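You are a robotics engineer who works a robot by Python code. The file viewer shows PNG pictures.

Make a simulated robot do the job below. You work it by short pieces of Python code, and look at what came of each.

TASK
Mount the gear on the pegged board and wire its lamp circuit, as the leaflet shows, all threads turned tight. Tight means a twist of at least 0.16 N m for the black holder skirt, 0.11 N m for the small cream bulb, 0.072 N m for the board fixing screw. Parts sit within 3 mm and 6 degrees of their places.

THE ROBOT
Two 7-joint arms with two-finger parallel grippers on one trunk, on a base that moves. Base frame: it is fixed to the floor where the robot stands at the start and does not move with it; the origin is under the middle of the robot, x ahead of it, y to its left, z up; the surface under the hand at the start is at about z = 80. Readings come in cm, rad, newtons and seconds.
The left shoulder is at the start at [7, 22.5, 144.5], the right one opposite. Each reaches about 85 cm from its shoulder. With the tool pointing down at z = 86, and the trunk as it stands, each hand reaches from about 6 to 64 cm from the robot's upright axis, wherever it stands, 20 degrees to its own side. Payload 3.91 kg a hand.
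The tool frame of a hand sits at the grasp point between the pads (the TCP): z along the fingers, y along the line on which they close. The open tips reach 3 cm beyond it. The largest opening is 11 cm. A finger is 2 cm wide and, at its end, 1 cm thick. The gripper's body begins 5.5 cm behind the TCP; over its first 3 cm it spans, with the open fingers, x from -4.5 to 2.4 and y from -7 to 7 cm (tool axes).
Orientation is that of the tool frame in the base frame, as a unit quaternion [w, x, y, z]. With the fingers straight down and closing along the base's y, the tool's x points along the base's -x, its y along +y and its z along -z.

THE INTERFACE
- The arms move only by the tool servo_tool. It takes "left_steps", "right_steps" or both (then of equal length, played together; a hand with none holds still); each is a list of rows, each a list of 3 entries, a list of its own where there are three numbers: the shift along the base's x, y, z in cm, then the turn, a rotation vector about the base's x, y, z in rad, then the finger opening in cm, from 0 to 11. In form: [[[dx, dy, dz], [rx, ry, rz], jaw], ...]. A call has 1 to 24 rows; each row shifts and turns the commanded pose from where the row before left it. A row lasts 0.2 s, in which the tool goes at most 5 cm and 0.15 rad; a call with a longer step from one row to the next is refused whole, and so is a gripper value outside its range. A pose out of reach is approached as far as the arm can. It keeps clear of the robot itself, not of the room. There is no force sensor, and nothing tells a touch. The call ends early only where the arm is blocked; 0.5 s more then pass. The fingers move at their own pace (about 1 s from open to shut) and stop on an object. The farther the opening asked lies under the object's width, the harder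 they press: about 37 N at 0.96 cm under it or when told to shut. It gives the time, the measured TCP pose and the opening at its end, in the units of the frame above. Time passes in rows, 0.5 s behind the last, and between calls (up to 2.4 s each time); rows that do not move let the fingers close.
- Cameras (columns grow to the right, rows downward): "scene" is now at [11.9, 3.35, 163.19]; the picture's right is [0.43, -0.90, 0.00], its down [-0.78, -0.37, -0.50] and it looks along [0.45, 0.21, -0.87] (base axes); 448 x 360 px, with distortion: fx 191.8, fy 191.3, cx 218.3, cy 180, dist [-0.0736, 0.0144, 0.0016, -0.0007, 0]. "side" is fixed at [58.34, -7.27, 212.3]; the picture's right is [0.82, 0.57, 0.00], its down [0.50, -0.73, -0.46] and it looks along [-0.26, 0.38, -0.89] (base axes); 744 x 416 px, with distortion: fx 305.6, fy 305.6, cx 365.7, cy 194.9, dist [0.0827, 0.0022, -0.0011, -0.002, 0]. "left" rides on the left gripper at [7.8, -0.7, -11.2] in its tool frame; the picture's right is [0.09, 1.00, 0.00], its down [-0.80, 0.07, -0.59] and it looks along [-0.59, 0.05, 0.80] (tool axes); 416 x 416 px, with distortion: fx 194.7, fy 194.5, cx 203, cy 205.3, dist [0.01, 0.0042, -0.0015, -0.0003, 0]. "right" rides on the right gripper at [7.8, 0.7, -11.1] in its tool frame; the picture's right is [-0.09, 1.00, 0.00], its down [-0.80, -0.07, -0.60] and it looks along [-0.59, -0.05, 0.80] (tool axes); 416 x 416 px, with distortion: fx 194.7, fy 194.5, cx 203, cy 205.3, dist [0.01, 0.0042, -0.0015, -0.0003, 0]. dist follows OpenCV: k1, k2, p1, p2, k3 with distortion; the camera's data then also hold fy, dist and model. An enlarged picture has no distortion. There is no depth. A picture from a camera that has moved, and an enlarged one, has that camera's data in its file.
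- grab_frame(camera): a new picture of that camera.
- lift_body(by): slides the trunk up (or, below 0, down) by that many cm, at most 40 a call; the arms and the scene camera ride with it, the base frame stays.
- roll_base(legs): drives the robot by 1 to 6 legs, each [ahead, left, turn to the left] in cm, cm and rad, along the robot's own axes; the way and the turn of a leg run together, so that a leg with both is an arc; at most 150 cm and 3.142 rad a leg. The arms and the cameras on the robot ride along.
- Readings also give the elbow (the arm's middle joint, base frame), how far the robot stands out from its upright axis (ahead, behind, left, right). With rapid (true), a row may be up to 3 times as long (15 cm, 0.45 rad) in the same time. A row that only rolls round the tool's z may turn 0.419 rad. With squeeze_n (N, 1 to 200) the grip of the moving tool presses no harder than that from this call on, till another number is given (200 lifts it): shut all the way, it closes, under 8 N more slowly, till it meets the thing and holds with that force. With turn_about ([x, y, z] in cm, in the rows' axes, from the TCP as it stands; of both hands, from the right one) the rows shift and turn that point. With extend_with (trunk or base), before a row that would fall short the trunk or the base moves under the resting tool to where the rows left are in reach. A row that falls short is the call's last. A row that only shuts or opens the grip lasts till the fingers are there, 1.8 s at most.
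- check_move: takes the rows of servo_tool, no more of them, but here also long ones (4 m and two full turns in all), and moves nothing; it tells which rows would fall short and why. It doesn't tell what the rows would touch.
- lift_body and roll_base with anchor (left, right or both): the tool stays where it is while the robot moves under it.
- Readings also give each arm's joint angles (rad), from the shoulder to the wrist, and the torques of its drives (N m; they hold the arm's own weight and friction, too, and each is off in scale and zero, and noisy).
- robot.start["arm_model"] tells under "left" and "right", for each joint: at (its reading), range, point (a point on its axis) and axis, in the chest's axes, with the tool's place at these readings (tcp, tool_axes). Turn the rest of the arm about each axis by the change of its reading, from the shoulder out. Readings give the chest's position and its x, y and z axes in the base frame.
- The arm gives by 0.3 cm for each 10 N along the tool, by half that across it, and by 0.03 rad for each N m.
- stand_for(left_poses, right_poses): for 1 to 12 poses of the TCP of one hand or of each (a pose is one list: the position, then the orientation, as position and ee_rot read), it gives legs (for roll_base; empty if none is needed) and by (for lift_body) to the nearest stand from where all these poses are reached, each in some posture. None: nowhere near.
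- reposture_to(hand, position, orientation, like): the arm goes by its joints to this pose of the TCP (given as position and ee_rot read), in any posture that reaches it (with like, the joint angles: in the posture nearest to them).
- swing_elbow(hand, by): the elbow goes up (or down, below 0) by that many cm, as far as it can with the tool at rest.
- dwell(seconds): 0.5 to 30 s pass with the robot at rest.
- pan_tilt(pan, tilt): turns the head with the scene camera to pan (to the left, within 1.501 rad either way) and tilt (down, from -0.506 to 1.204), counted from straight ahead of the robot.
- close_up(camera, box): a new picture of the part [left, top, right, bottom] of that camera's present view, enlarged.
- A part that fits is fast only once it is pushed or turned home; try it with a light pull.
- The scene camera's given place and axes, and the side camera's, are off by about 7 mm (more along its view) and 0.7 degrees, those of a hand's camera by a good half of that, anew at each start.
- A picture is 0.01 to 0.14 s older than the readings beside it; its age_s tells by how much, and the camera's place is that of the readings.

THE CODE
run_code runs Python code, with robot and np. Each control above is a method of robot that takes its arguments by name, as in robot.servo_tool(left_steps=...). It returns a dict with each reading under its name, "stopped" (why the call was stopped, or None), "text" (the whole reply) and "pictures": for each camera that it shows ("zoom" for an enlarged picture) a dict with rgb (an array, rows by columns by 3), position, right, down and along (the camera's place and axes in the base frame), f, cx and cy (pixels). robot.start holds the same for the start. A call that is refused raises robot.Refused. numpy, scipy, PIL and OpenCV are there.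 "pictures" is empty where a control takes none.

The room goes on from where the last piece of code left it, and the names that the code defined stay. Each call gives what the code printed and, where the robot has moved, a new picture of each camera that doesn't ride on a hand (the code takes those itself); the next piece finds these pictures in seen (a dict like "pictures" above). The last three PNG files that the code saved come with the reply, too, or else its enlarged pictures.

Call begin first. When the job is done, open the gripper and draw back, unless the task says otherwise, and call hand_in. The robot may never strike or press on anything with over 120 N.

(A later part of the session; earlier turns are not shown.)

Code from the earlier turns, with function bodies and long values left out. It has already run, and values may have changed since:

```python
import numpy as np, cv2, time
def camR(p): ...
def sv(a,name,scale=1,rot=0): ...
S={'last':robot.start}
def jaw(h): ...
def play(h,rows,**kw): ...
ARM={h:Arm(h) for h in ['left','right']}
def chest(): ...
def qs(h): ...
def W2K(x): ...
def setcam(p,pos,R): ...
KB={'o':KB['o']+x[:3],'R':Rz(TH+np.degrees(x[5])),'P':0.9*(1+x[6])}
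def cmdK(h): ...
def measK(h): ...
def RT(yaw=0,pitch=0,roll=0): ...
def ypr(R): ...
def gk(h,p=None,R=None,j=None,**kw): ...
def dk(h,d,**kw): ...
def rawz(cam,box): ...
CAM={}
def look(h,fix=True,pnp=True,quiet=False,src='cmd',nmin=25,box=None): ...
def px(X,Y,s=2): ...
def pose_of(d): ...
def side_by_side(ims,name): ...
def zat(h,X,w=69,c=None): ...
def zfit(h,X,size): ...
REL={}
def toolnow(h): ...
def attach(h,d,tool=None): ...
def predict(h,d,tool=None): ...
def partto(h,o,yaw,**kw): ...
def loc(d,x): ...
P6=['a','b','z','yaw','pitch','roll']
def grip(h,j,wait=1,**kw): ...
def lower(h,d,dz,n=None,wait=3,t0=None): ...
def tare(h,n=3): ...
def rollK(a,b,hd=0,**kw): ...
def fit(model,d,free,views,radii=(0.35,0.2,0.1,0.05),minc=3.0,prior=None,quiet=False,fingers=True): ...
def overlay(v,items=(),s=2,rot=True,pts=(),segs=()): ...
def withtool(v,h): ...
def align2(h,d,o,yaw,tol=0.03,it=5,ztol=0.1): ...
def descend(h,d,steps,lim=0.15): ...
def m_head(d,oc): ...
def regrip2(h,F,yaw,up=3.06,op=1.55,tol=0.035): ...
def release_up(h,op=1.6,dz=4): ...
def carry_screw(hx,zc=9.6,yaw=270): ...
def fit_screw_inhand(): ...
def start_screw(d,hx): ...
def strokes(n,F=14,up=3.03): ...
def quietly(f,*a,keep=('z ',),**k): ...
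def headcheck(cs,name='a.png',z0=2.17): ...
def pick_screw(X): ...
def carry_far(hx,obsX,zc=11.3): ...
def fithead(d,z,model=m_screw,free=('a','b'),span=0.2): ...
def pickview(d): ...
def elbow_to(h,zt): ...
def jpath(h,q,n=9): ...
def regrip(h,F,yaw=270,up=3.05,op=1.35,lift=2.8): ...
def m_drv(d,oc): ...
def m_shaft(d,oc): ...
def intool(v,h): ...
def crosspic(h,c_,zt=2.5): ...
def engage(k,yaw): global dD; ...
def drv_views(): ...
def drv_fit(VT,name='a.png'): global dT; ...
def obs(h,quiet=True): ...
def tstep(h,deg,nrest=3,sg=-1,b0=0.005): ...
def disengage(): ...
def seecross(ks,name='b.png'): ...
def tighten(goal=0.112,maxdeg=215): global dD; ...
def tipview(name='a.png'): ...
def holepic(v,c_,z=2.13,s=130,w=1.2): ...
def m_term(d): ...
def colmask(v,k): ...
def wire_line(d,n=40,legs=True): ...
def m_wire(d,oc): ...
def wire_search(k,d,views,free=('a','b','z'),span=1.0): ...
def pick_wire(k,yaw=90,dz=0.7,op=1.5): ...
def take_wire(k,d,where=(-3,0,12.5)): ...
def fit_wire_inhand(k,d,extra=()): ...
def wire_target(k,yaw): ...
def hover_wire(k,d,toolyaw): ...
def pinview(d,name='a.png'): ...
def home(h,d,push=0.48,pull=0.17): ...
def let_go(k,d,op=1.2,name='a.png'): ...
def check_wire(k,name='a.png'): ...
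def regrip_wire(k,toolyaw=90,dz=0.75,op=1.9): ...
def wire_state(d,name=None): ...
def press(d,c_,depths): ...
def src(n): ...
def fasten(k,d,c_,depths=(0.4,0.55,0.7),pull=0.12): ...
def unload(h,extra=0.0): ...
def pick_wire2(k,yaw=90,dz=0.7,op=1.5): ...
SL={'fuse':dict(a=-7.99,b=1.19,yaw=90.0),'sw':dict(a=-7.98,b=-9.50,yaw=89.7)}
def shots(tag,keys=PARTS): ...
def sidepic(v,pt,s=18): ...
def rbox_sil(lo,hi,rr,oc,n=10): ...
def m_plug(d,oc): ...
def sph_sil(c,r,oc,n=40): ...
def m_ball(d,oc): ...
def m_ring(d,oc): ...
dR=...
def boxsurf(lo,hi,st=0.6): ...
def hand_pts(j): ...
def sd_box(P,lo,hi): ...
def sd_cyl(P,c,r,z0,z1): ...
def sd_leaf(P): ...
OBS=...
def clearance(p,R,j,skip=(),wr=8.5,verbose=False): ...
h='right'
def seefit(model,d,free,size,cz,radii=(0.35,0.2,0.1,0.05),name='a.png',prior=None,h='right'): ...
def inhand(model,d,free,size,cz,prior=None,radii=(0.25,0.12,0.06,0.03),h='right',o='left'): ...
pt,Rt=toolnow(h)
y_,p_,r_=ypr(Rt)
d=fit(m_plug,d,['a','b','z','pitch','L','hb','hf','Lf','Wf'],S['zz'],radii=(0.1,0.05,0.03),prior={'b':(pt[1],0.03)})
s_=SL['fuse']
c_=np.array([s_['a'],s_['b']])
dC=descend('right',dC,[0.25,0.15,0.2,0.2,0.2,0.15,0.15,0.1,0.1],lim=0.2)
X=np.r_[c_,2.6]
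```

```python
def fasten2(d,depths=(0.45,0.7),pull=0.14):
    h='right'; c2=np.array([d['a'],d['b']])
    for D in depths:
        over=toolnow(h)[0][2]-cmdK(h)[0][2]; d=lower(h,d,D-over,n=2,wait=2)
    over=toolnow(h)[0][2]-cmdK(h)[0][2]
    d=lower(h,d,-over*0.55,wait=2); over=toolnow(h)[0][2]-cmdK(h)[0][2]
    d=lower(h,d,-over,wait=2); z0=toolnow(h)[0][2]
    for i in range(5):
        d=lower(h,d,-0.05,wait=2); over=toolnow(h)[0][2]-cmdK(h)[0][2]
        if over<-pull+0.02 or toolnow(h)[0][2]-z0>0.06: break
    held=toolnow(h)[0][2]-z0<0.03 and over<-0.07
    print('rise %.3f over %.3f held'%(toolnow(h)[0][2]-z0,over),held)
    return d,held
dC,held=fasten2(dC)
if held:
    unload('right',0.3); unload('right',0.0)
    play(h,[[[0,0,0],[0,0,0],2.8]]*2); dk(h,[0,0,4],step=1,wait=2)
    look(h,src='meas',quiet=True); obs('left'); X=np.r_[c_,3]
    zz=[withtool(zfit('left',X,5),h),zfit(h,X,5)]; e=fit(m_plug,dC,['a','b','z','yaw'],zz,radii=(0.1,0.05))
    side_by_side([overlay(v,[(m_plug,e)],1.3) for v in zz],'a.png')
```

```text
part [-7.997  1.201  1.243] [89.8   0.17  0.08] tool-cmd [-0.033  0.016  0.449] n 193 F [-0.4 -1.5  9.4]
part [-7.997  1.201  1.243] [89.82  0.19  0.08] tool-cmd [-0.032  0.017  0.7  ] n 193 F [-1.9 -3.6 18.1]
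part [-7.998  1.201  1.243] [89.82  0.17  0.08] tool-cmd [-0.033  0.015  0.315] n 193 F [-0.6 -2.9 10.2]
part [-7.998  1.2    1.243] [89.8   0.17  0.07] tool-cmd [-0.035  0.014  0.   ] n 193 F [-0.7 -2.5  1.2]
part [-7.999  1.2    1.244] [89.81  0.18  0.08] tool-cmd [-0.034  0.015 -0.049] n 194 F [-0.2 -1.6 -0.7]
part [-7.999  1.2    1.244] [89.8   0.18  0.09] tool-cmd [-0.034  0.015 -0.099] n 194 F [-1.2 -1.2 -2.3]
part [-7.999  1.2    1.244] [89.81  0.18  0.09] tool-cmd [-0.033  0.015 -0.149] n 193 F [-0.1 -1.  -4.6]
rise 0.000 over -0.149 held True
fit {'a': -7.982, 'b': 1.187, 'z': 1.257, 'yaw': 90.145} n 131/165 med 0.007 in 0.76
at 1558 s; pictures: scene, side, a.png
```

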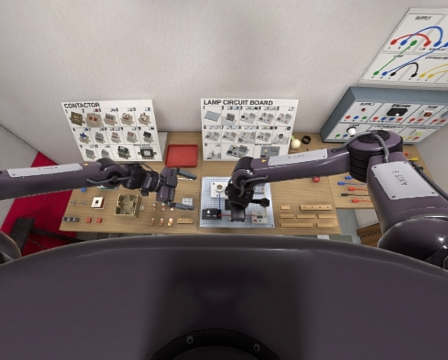

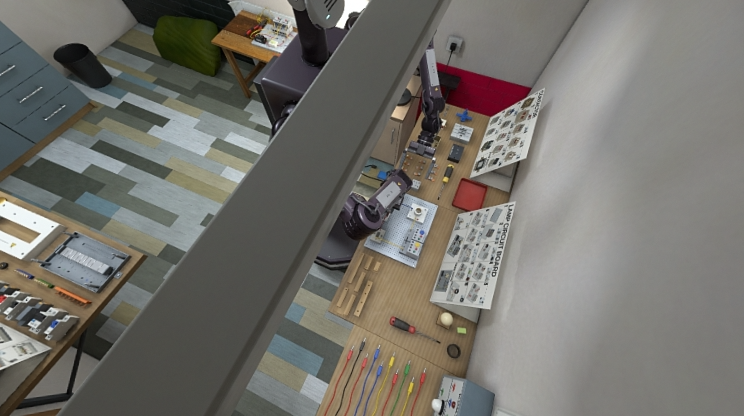

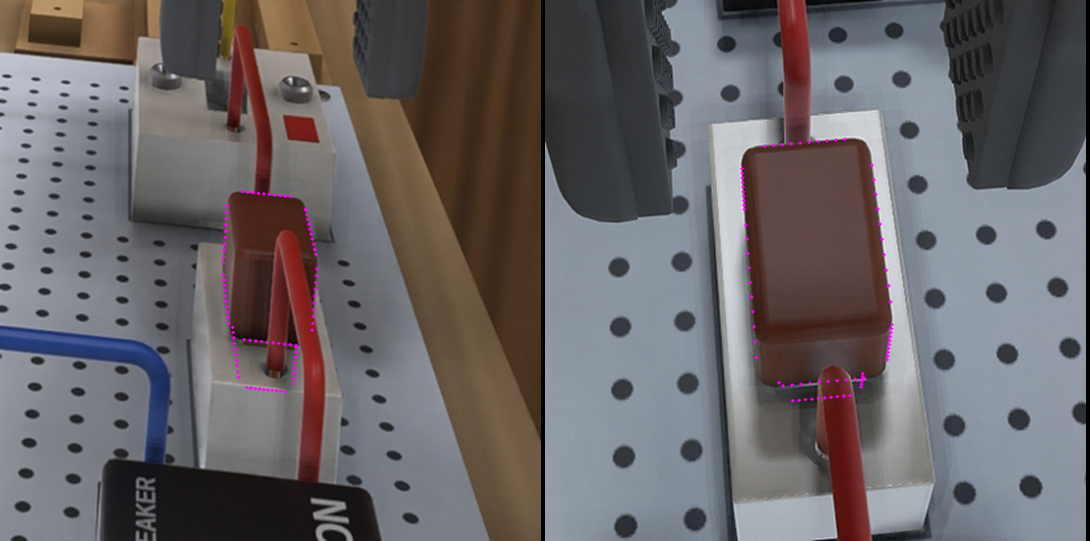

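```python
dk(h,[0,0,8]); gk(h,[-4,-12,20],RT(20,-15),3.2,check=True)
look('left',src='meas',quiet=True); gk('left',[-14,32,26],RT(-90,-40),check=True)
rollK(-21,-14)
print(measK('right')[0],measK('left')[0])
gk(h,[27,-37,14],RT(45,-25),6,check=True,wait=3); look(h,src='meas',quiet=True)
print(clearance(*cmdK(h),6))
z1=zat(h,np.array([36,-31.24,0]))
gk(h,[14,-16,20],RT(0,-45),11,check=True,wait=3); c=look(h,src='meas',quiet=True)
sv(overlay(c,[],2),'b.png'); sv(overlay(z1,[],2),'a.png')
```

```text
base K [-20.992 -13.856] 0.46
[ 16.25  -33.411  19.997] [ 6.478 10.733 25.937]
[('fing/bulb', 6.0), ('wrist/panel', 6.1), ('fing/leaf', 7.2), ('body/panel', 7.3), ('flange/panel', 7.8)]
at 1571 s; pictures: scene, side, b.png, a.png
```

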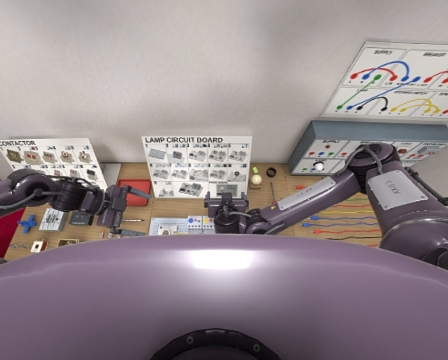

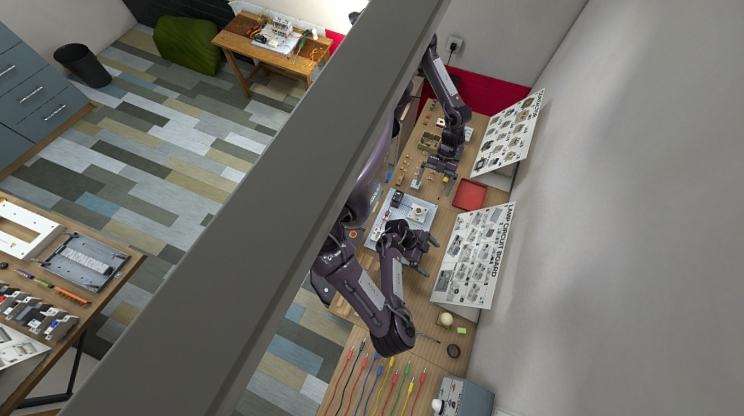

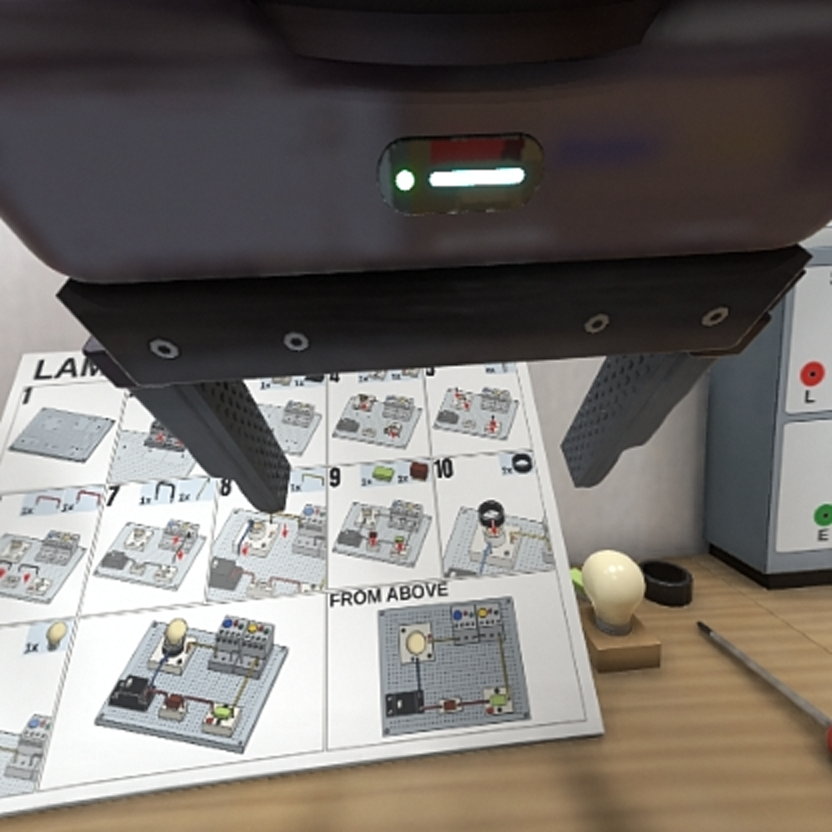

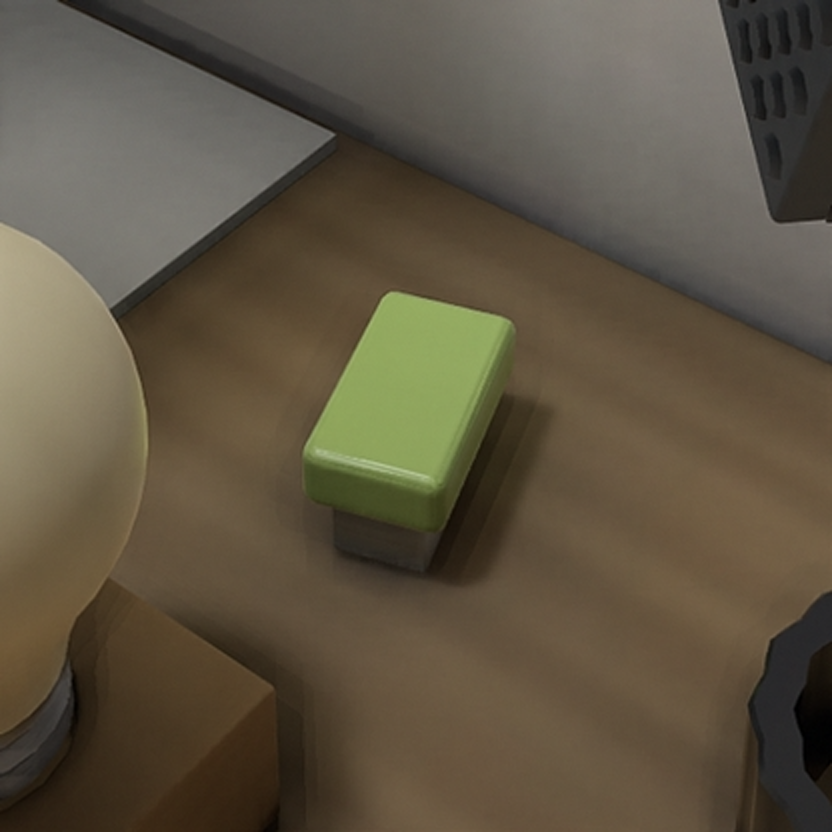

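```python
def zpx(X,Y,w,s=2):
    u,v=px(X,Y,s); z=rawz(h,[u-w/2,v-w/2,u+w/2,v+w/2]); return overlay(z,[],1.6)
side_by_side([zpx(385,520,69),zpx(492,520,69)],'a.png')
side_by_side([zpx(195,685,105),zpx(452,665,85)],'b.png')
dR.update(hb=0.9,hf=0.95,L=3.0,W=1.8,Lf=2.55,Wf=1.18,a=35.97,b=-31.24)
dR=fit(m_plug,dR,['a','b','yaw'],[z1],radii=(0.4,0.2,0.1))
dR=fit(m_plug,dR,['a','b','yaw','L','W','hb','hf'],[z1],radii=(0.2,0.1,0.05),prior={'hf':(0.95,0.05)})
sv(overlay(z1,[(m_plug,dR)],1.2),'c.png')
```

```text
fit {'a': 35.998, 'b': -31.159, 'yaw': 18.676} n 72/88 med 0.007 in 0.77
fit {'a': 35.997, 'b': -31.188, 'yaw': 18.299, 'L': 3.12, 'W': 1.771, 'hb': 0.951, 'hf': 1.027} n 82/90 med 0.005 in 0.82
at 1571 s; pictures: a.png, b.png, c.png
```

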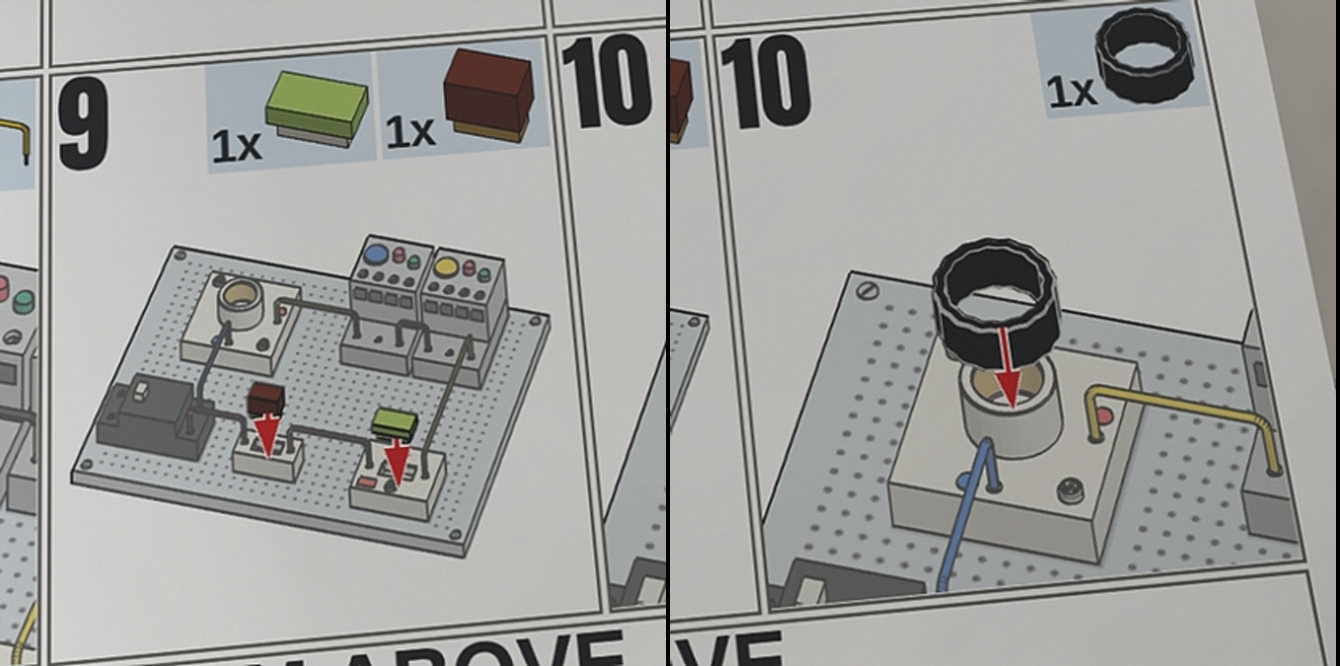

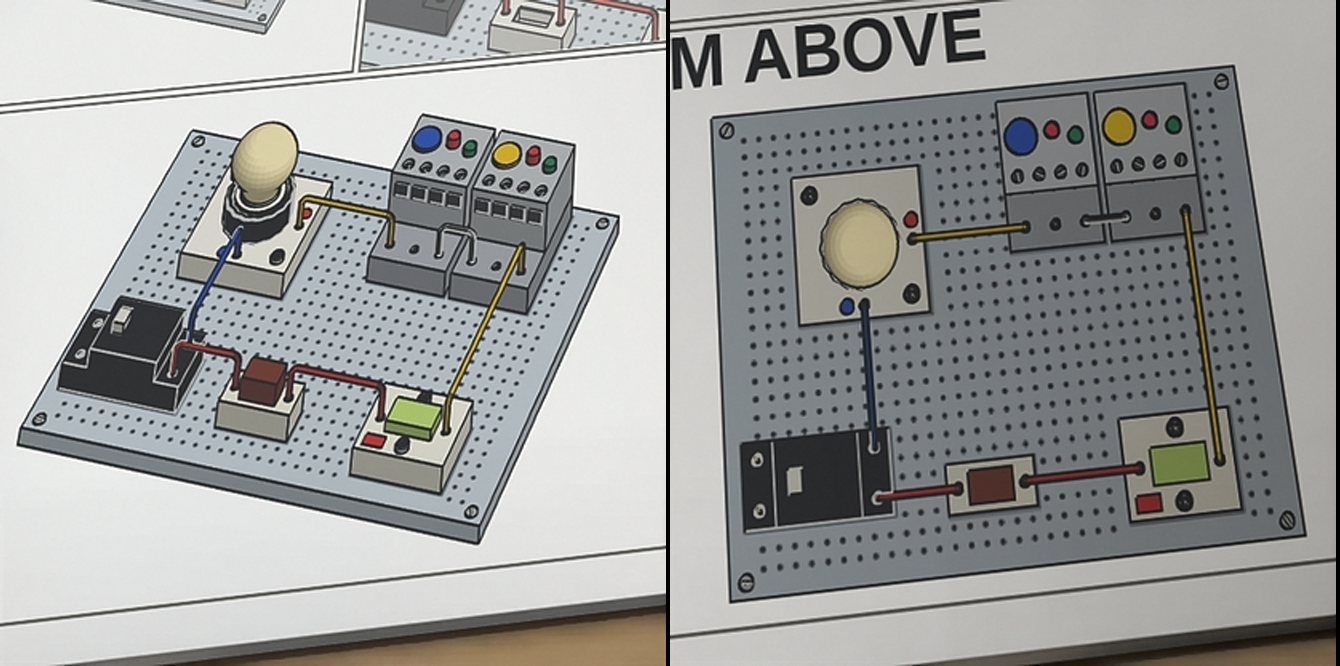

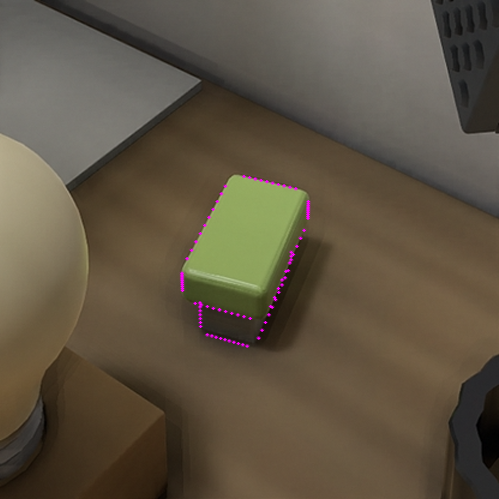

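```python
OBS['rock']=lambda P:sd_cyl(P,[36,-31.2],1.8,-2,0.6)
Rr=RT(18.4,-14,6); tipR=np.array([36.0,-31.2,-0.1]); pR=tipR-3*Rr[:,2]; print(pR,-Rr[:,2])
way=[pR+[-9,-7,10],pR+[-1.5,-4,4],pR+[-0.4,-0.4,2.0],pR]
for p0,p1 in zip(way[:-1],way[1:]):
    for t in (0,0.33,0.66,1): print(np.round(p0+(p1-p0)*t,1),clearance(p0+(p1-p0)*t,Rr,3.0,skip=('table','rock'))[:4])
gk(h,[16,-34,18],Rr,3.0,check=True); gk(h,way[0],Rr,check=True,wait=2)
def armK(h):
    q=qs(h); p,R,Ps,As=ARM[h].fk(q,True); c,Rc=chest(); return np.array([W2K(c+Rc@P) for P in Ps]),As@Rc.T@KB['R']
print(armK(h))
```

```text
[ 35.414 -31.725   2.795] [-0.195 -0.175  0.965]
[ 26.4 -38.7  12.8] [('wrist/panel', 4.8), ('fing/bulb', 5.7), ('body/panel', 6.0), ('flange/panel', 6.9)]
[ 28.9 -37.7  10.8] [('wrist/panel', 3.1), ('fing/bulb', 3.4), ('body/panel', 5.1), ('flange/panel', 5.5)]
[ 31.4 -36.7   8.8] [('fing/bulb', 1.7), ('wrist/panel', 1.8), ('flange/panel', 4.5), ('fing/skirt', 4.7)]
[ 33.9 -35.7   6.8] [('wrist/panel', 1.1), ('fing/bulb', 2.1), ('fing/skirt', 2.6), ('fing/bstand', 3.5)]
[ 33.9 -35.7   6.8] [('wrist/panel', 1.1), ('fing/bulb', 2.1), ('fing/skirt', 2.6), ('fing/bstand', 3.5)]
[ 34.3 -34.5   6.1] [('fing/bulb', 1.5), ('fing/skirt', 1.9), ('wrist/panel', 2.0), ('fing/bstand', 3.1)]
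[ 34.6 -33.3   5.5] [('fing/bulb', 1.5), ('fing/skirt', 1.7), ('body/leaf', 2.8), ('fing/bstand', 2.8)]
[ 35.  -32.1   4.8] [('fing/bulb', 1.8), ('body/leaf', 1.8), ('fing/skirt', 2.4), ('wrist/wall', 2.5)]
[ 35.  -32.1   4.8] [('fing/bulb', 1.8), ('body/leaf', 1.8), ('fing/skirt', 2.4), ('wrist/wall', 2.5)]
[ 35.1 -32.    4.1] [('fing/bulb', 1.8), ('body/leaf', 1.8), ('wrist/wall', 2.3), ('fing/skirt', 2.4)]
[ 35.3 -31.9   3.5] [('fing/bulb', 1.8), ('body/leaf', 1.8), ('body/bulb', 2.1), ('wrist/wall', 2.2)]
[ 35.4 -31.7   2.8] [('body/bulb', 1.6), ('fing/bulb', 1.8), ('body/leaf', 1.9), ('wrist/wall', 2.1)]
(array([[-14.292, -29.8  ,  63.126],
       [-14.244, -36.8  ,  63.118],
       [-11.031, -43.825,  58.502],
       [ -1.944, -59.13 ,  47.18 ],
       [ 21.731, -46.435,  37.461],
       [ 22.347, -42.351,  31.197],
       [ 23.456, -41.367,  25.9  ]]), array([[ 0.007, -1.   , -0.001],
       [-0.824, -0.005, -0.567],
       [ 0.357, -0.781, -0.513],
       [ 0.497, -0.305,  0.812],
       [ 0.314, -0.809, -0.497],
       [ 0.946,  0.221,  0.238],
       [ 0.201,  0.179, -0.963]]))
at 1574 s; pictures: scene, side
```

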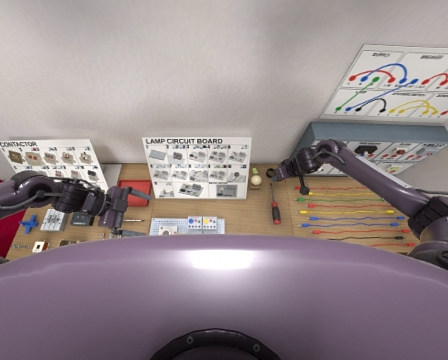

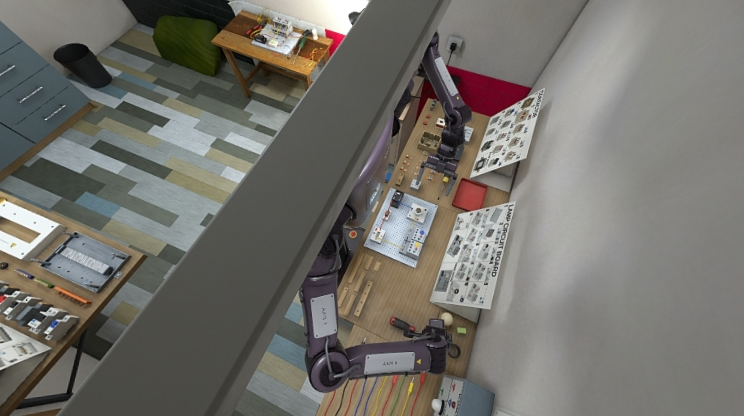

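```python
w0=pR+[-4.5,-4.5,9.5]; w1=pR+[-1.2,-2.8,5.0]
for p0,p1 in ((way[0],w0),(w0,w1),(w1,way[2])):
    print([clearance(p0+(p1-p0)*t,Rr,3.0,skip=('table','rock'))[0] for t in (0.25,0.5,0.75,1)])
gk(h,w0,Rr,check=True,step=2); gk(h,w1,Rr,check=True,step=1.5,wait=1); print(armK(h)[0][3:])
gk(h,way[2],Rr,check=True,step=1,wait=3); print(armK(h)[0][3:])
dR=seefit(m_plug,dR,['a','b','yaw'],6,1.2)
sv(overlay(CAM[h],[],2),'b.png')
```

```text
[('wrist/panel', 4.1), ('wrist/panel', 3.4), ('wrist/panel', 2.9), ('wrist/panel', 2.5)]
[('wrist/panel', 2.2), ('fing/bulb', 1.9), ('fing/bulb', 1.6), ('fing/bulb', 1.9)]
[('fing/bulb', 1.8), ('fing/bulb', 1.6), ('fing/bulb', 1.7), ('fing/bulb', 1.8)]
[[  4.718 -50.879  44.387]
 [ 29.148 -41.827  32.664]
 [ 30.291 -37.98   26.325]
 [ 31.402 -36.999  21.029]]
[[  5.969 -47.207  43.277]
 [ 29.736 -39.125  29.639]
 [ 31.052 -35.421  23.249]
 [ 32.157 -34.439  17.951]]
fit {'a': 36.034, 'b': -31.09, 'yaw': 17.979} n 66/78 med 0.007 in 0.85
tool [ 35.221 -31.981   4.857] [ 18.265 -14.194   6.21 ] part-tool [ 0.812  0.891 -6.267]
at 1578 s; pictures: scene, side, a.png, b.png
```

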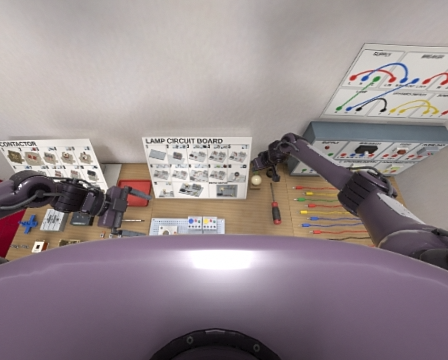

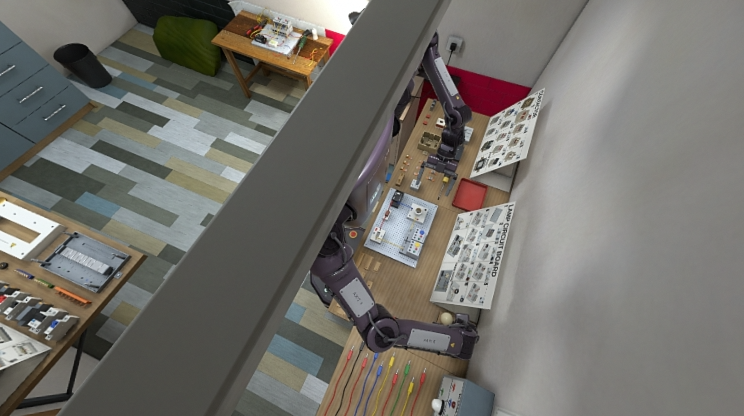

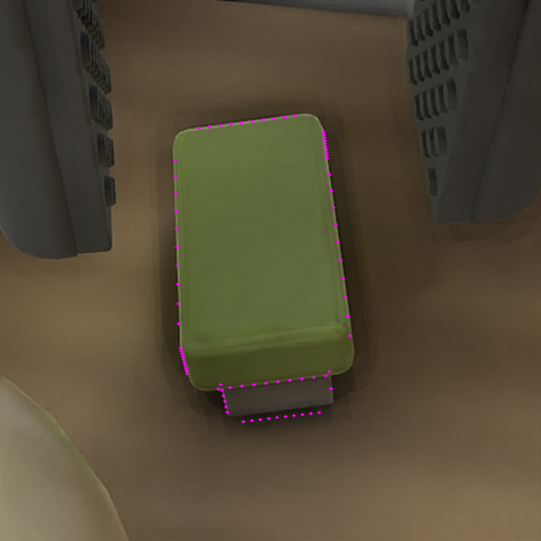

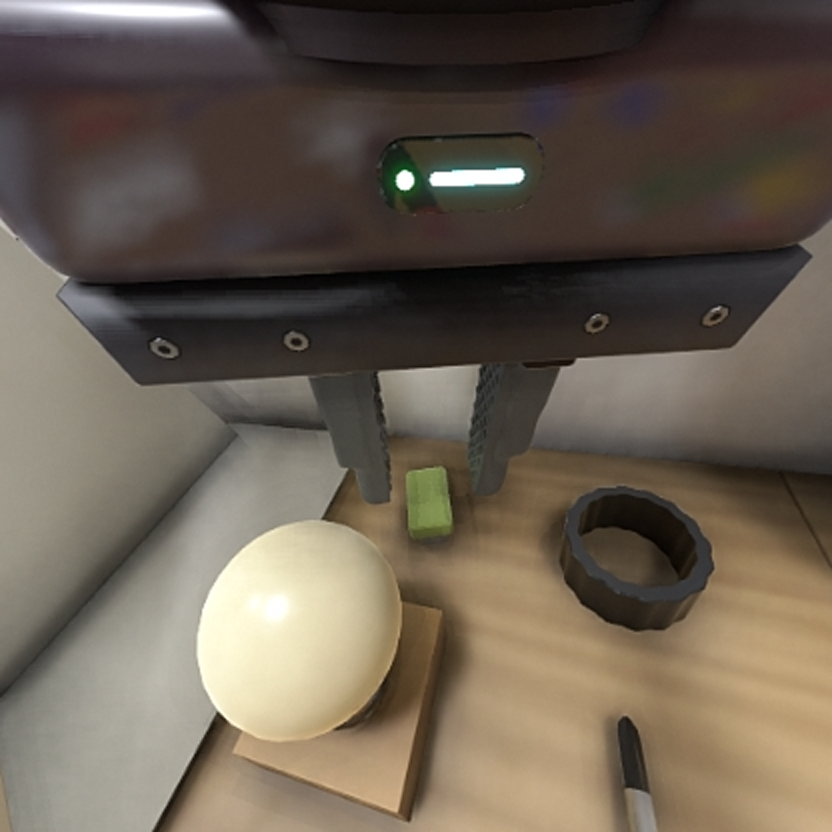

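```python
def rel_move(d,want,tol=0.08):
    e=pose_of(d)[0]-toolnow(h)[0]-want; print('move',e)
    if np.abs(e).max()>tol: dk(h,e,step=0.7,wait=3,check=True); return True
    return False
wantR=np.array([36.0,-31.2,-1.41])-pR+[0,0,0.03]
rel_move(dR,wantR)
dR=seefit(m_plug,dR,['a','b','yaw'],6,1.2)
print(pose_of(dR)[0]-toolnow(h)[0]-wantR)
```

```text
move [ 0.226  0.366 -2.092]
fit {'a': 36.046, 'b': -31.058, 'yaw': 18.405} n 72/82 med 0.015 in 0.70
tool [ 35.412 -31.57    2.797] [ 18.283 -14.056   6.125] part-tool [ 0.634  0.511 -4.207]
[ 0.048 -0.014 -0.032]
at 1580 s; pictures: scene, side, a.png
```

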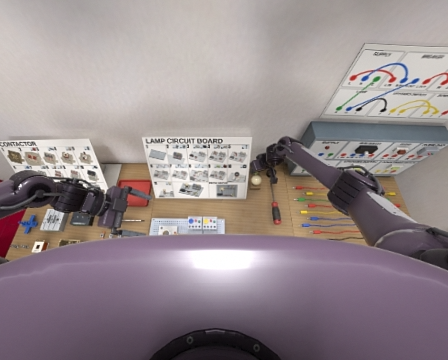

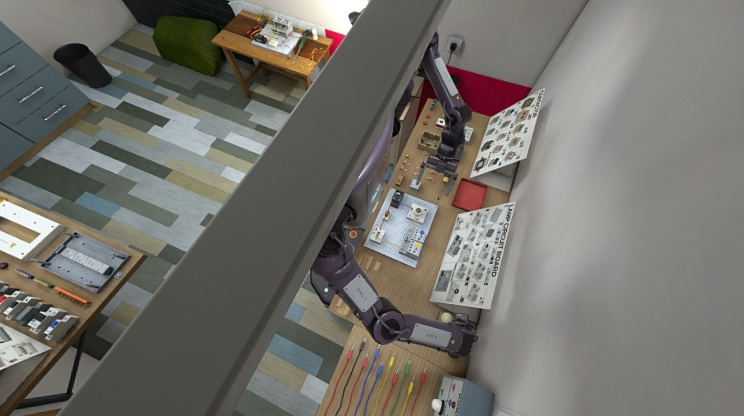

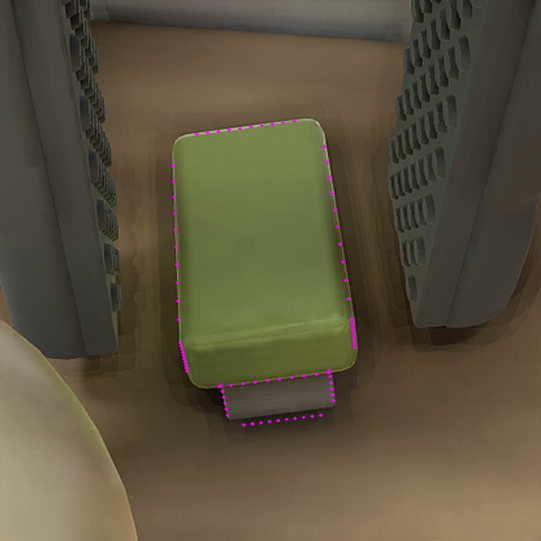

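```python
dk(h,[0,0,-0.1],wait=2); look(h,src='meas',quiet=True,fix=False); attach(h,dR)
grip(h,0,2,squeeze_n=7)
dk(h,[0,0,0.3],wait=0); grip(h,0,2,squeeze_n=200)
dk(h,[-0.3,-0.3,1.7],step=0.6,wait=2)
look(h,src='meas',quiet=True,fix=False); sv(overlay(zfit(h,loc(predict(h,dR),[0,0,1.2]),6),[],1.3),'a.png')
if 1.4<jaw(h)<1.9:
    gk(h,w1,Rr,check=True,step=1); gk(h,w0,Rr,check=True,step=1.5); gk(h,way[0],Rr,check=True,step=2); gk(h,[17,-35,19],Rr,check=True,wait=1)
print(jaw(h))
```

```text
right jaw 1.81
right jaw 1.72
1.71
at 1591 s; pictures: scene, side, a.png
```

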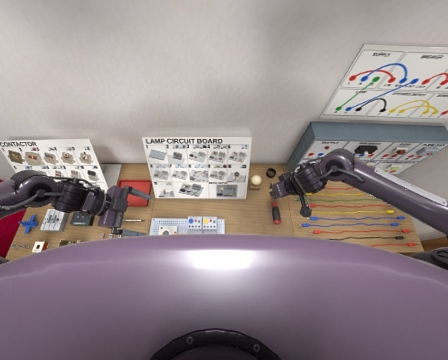

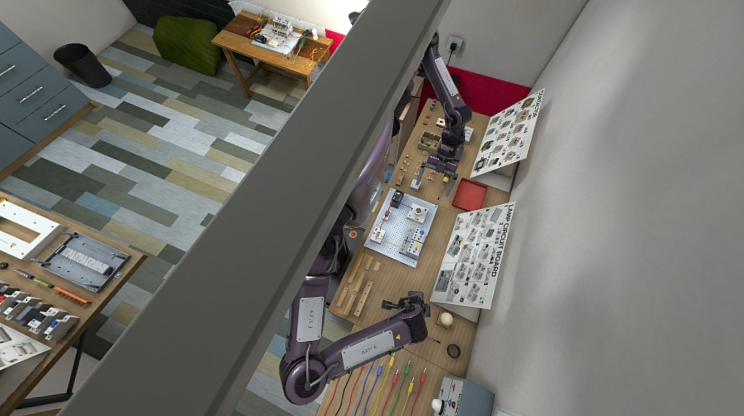

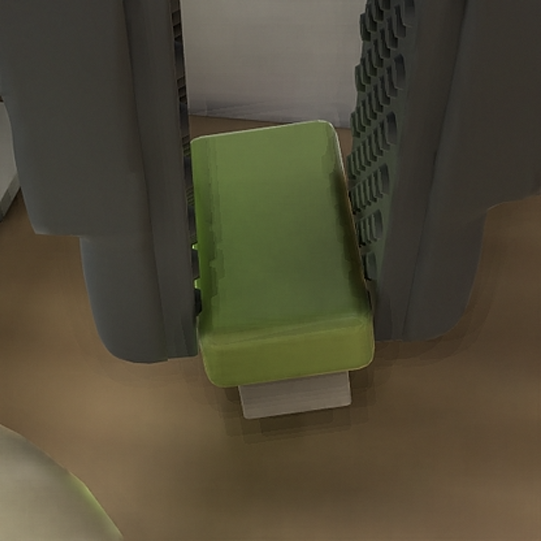

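```python
rollK(-41.5,5)
print(measK('right')[0],measK('left')[0])
gk('left',[-3.3,17,19],RT(-90,-54),check=True,wait=1)
gk(h,[-3,-5,16],RT(0,-14),check=True); gk(h,[-3,-1,11.5],RT(0,-14),wait=3,check=True)
look(h,src='meas',quiet=True); obs('left'); d=predict(h,dR); X=loc(d,[0,0,1]); print({k:round(d[k],2) for k in P6})
zo=withtool(zfit('left',X,6),h); z=zfit(h,X,6); S['zz']=[zo,z]
d=fit(m_plug,d,['a','z'],S['zz'],radii=(0.3,0.15))
d=fit(m_plug,d,P6,S['zz'],radii=(0.15,0.08,0.04))
d=fit(m_plug,d,P6+['L','hb','hf','Lf','Wf'],S['zz'],radii=(0.1,0.05,0.03),prior={'b':(d['b'],0.05)})
attach(h,d); print(REL[h][0],ypr(toolnow(h)[1])); dR=d
side_by_side([overlay(v,[(m_plug,d)],1.4) for v in S['zz']],'a.png')
```

```text
base K [-41.809   4.976] 0.4
[ -3.446 -16.013  18.927] [-14.067  29.656  25.947]
{'a': -2.25, 'b': -1.04, 'z': 7.5, 'yaw': -1.09, 'pitch': 0.38, 'roll': -5.81}
fit {'a': -2.209, 'z': 7.514} n 133/136 med 0.030 in 0.49
fit {'a': -2.191, 'b': -1.175, 'z': 7.504, 'yaw': -1.982, 'pitch': -0.166, 'roll': -5.028} n 114/129 med 0.015 in 0.69
fit {'a': -2.149, 'b': -1.089, 'z': 7.553, 'yaw': 1.361, 'pitch': -1.386, 'roll': -3.601, 'L': 3.169, 'hb': 0.867, 'hf': 0.976, 'Lf': 2.562, 'Wf': 1.204} n 121/124 med 0.005 in 0.95
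[ 0.151 -0.091  4.074] [  0.235 -13.758   0.228]
at 1600 s; pictures: scene, side, a.png
```

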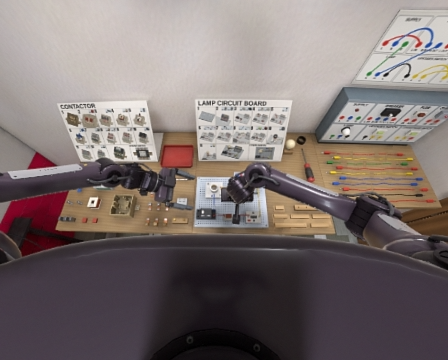

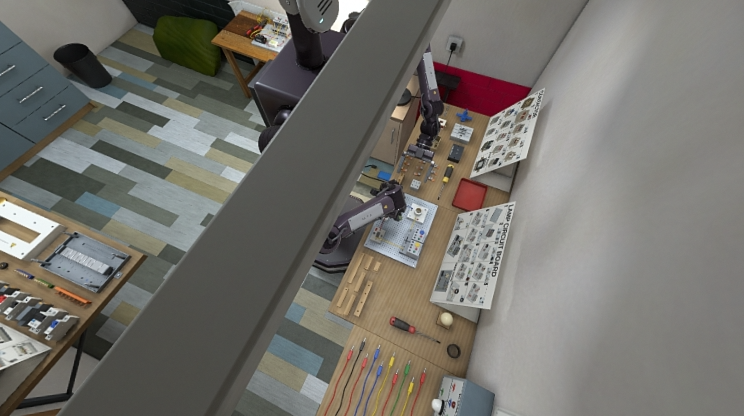

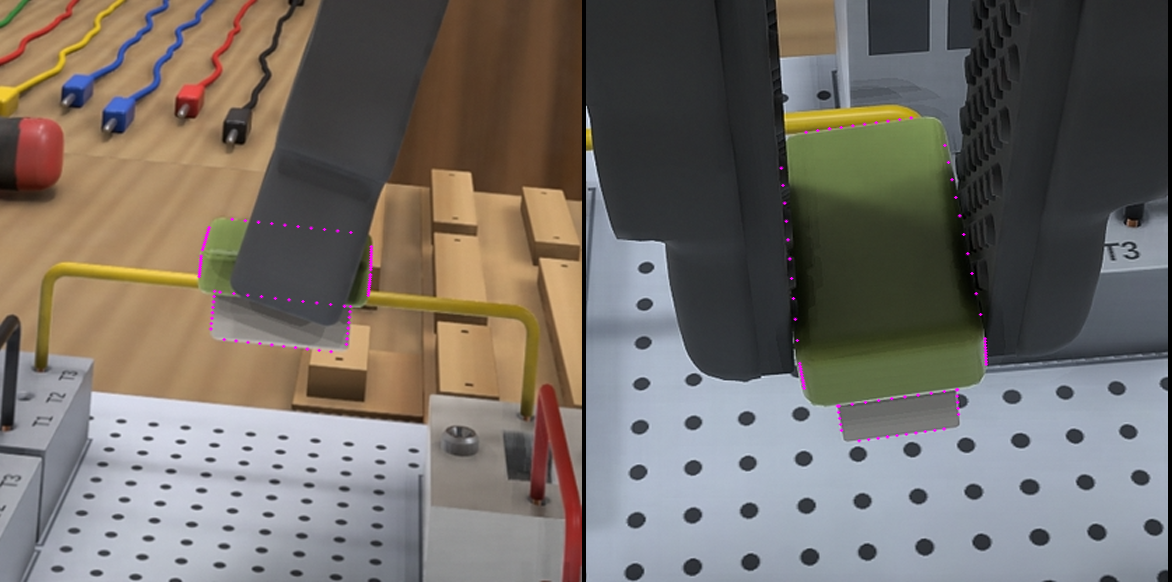

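```python
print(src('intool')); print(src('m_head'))
T1=toolnow(h); v1=list(S['zz'])
gk(h,[-3,-1,11.5],RT(90,-14),wait=3,check=True)
look(h,src='meas',quiet=True); obs('left'); d=predict(h,dR); X=loc(d,[0,0,1]); T2=toolnow(h)
def moved(v,Ta,Tb):
    Rm=Tb[1]@Ta[1].T; w=setcam(v,Tb[0]+Rm@(np.array(v['position'])-Ta[0]),Rm@camR(v)); w['tool']=Tb+(jaw(h),); return w
vv=[moved(v,T1,T2) for v in v1]+[withtool(zfit('left',X,6),h),zfit(h,X,6)]
d=fit(m_plug,d,P6,vv,radii=(0.1,0.05,0.03))
d=fit(m_plug,d,P6+['L','W','hb','hf','Lf','Wf'],vv,radii=(0.06,0.03))
attach(h,d); print(REL[h][0],ypr(toolnow(h)[1])); dR=d
side_by_side([overlay(v,[(m_plug,d)],1.3) for v in vv[2:]],'a.png')
```

```text
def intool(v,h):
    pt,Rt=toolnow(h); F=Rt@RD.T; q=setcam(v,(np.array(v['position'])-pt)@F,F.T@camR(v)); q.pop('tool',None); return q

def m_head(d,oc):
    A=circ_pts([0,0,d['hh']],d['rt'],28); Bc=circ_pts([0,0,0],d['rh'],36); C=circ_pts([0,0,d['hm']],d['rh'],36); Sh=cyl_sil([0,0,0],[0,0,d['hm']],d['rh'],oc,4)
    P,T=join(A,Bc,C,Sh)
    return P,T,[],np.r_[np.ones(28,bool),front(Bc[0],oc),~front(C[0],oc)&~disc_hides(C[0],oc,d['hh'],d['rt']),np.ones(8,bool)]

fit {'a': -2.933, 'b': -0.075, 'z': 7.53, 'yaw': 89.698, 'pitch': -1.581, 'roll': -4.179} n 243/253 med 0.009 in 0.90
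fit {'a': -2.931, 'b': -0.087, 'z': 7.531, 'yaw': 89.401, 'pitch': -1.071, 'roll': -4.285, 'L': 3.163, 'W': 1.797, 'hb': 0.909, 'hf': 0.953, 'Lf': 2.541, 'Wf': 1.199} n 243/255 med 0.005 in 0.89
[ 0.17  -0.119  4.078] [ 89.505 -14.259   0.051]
at 1603 s; pictures: scene, side, a.png
```

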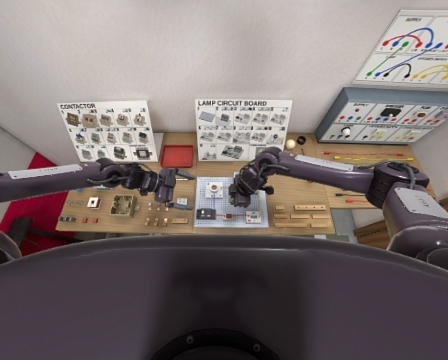

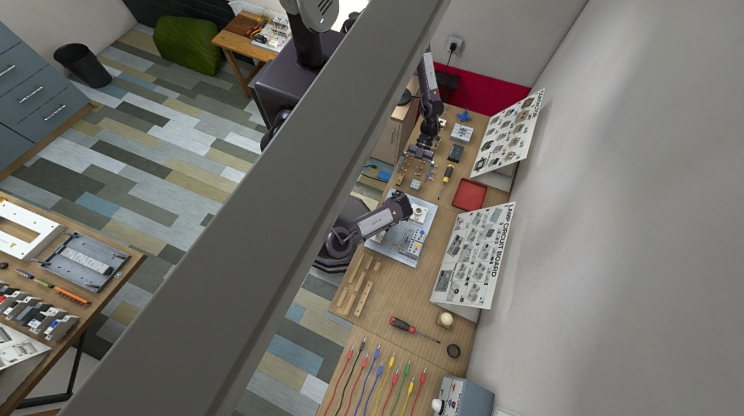

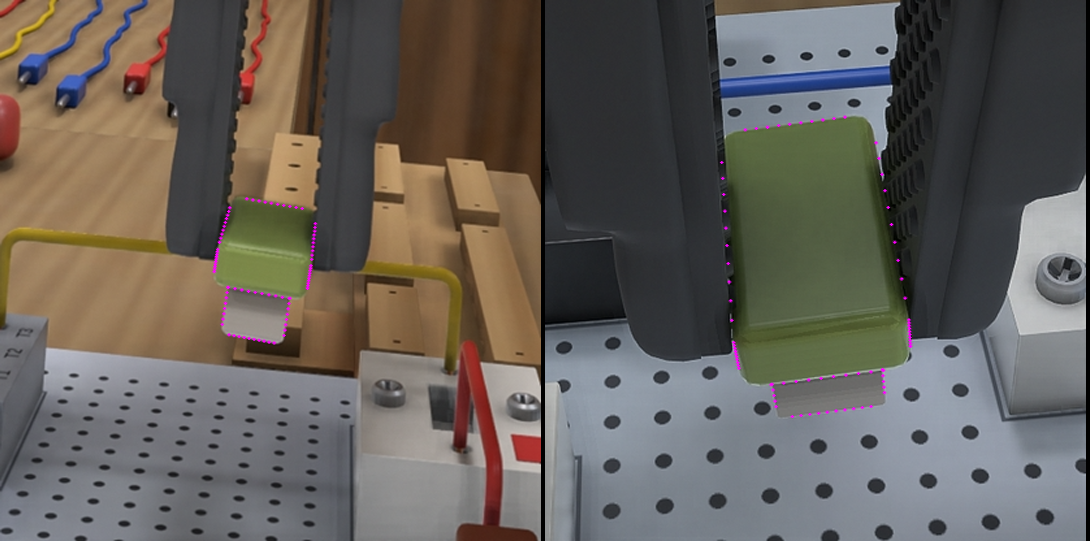

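```python
s_=SL['sw']; c_=np.array([s_['a'],s_['b']])
partto(h,np.r_[c_,8],s_['yaw'],check=True); 
dR=align2(h,dR,np.r_[c_,5.6],s_['yaw'],tol=0.1,it=3)
dR=align2(h,dR,np.r_[c_,2.4],s_['yaw'],tol=0.035,it=6)
obs('left'); X=np.r_[c_,2.9]
side_by_side([overlay(zfit('left',X,6),[(m_plug,dR)],1.3),overlay(zfit(h,X,6),[(m_plug,dR)],1.3)],'a.png')
def tipz(h,c,r):
    pt,Rt=toolnow(h); P=hand_pts(jaw(h))['fing']; P=np.r_[P,boxsurf([-1.05,jaw(h)/2,2.9],[1.05,jaw(h)/2+1.1,3],0.1),boxsurf([-1.05,-jaw(h)/2-1.1,2.9],[1.05,-jaw(h)/2,3],0.1)]@Rt.T+pt
    m=np.linalg.norm(P[:,:2]-c,axis=1)<r; return P[m,2].min() if m.any() else None
print([tipz(h,np.array(q),0.45) for q in ((-6.24,-9.49),(-9.73,-9.49))],dR['z'])
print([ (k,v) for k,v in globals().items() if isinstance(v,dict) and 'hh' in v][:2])
```

```text
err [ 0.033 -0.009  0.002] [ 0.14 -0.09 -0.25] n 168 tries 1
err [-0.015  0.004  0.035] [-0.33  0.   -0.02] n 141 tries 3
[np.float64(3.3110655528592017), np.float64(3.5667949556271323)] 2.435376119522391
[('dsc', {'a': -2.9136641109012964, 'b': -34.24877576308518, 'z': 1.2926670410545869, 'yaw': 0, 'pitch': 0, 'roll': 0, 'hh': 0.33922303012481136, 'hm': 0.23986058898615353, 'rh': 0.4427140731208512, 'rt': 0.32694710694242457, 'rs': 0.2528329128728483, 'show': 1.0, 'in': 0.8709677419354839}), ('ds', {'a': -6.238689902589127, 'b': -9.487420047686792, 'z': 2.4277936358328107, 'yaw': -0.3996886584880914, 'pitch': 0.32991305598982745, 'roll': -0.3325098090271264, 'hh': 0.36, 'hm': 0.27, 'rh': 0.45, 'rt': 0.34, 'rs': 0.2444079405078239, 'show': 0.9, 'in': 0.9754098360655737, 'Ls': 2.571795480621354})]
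at 1608 s; pictures: scene, side, a.png
```

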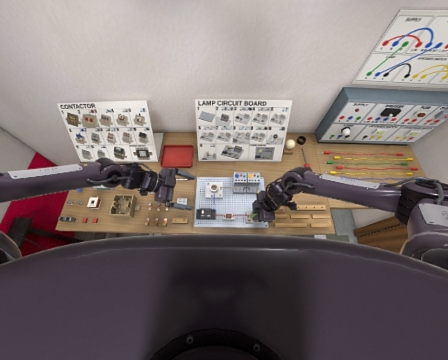

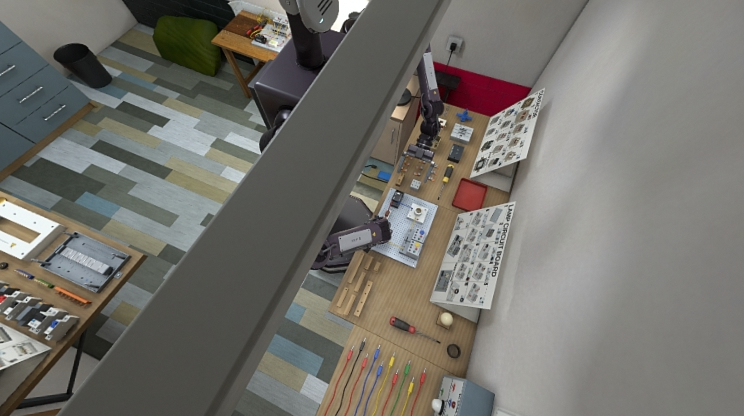

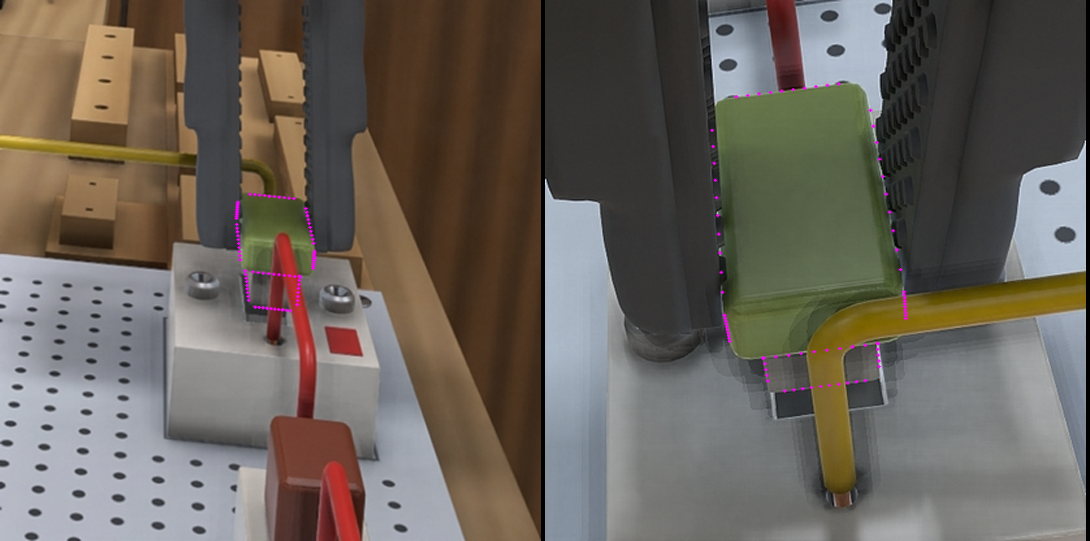

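```python
tare('right',2)
dR=descend('right',dR,[0.25,0.15,0.15,0.15],lim=0.16)
print([tipz(h,np.array(q),0.45) for q in ((-6.24,-9.49),(-9.73,-9.49))],dR['z'])
if dR['z']<1.85:
    play(h,[[[0,0,0],[0,0,0],2.5]]*2); dk(h,[0,0,3.5],step=0.7,wait=2)
look(h,src='meas',quiet=True); obs('left'); X=np.r_[c_,2.6]
zz=[withtool(zfit('left',X,6),h),zfit(h,X,6)]; e=dict(dR); e.update(z=1.25,pitch=0,roll=0); e=fit(m_plug,e,['a','b','z','yaw'],zz,radii=(0.3,0.1,0.05))
side_by_side([overlay(v,[(m_plug,e)],1.3) for v in zz],'a.png')
```

```text
part [-7.995 -9.494  2.164] [89.35  0.03  0.  ] tool-cmd [ 0.002  0.004 -0.021] n 136 F [ 0.3 -0.3 -0.6]
part [-8.011 -9.458  2.007] [89.36  0.02  0.  ] tool-cmd [-0.014  0.039 -0.028] n 136 F [ 1.   0.1 -0.9]
part [-7.993 -9.494  1.861] [89.37 -0.03 -0.05] tool-cmd [ 0.    -0.    -0.024] n 134 F [1.3 0.1 0.4]
part [-7.991 -9.497  1.72 ] [89.38 -0.08 -0.03] tool-cmd [ 0.003 -0.007 -0.016] n 135 F [0.3 1.1 0.9]
[np.float64(2.5957111287263936), np.float64(2.850904130481335)] 1.7203524575945002
fit {'a': -7.988, 'b': -9.494, 'z': 1.217, 'yaw': 89.935} n 128/164 med 0.012 in 0.66
at 1614 s; pictures: scene, side, a.png
```

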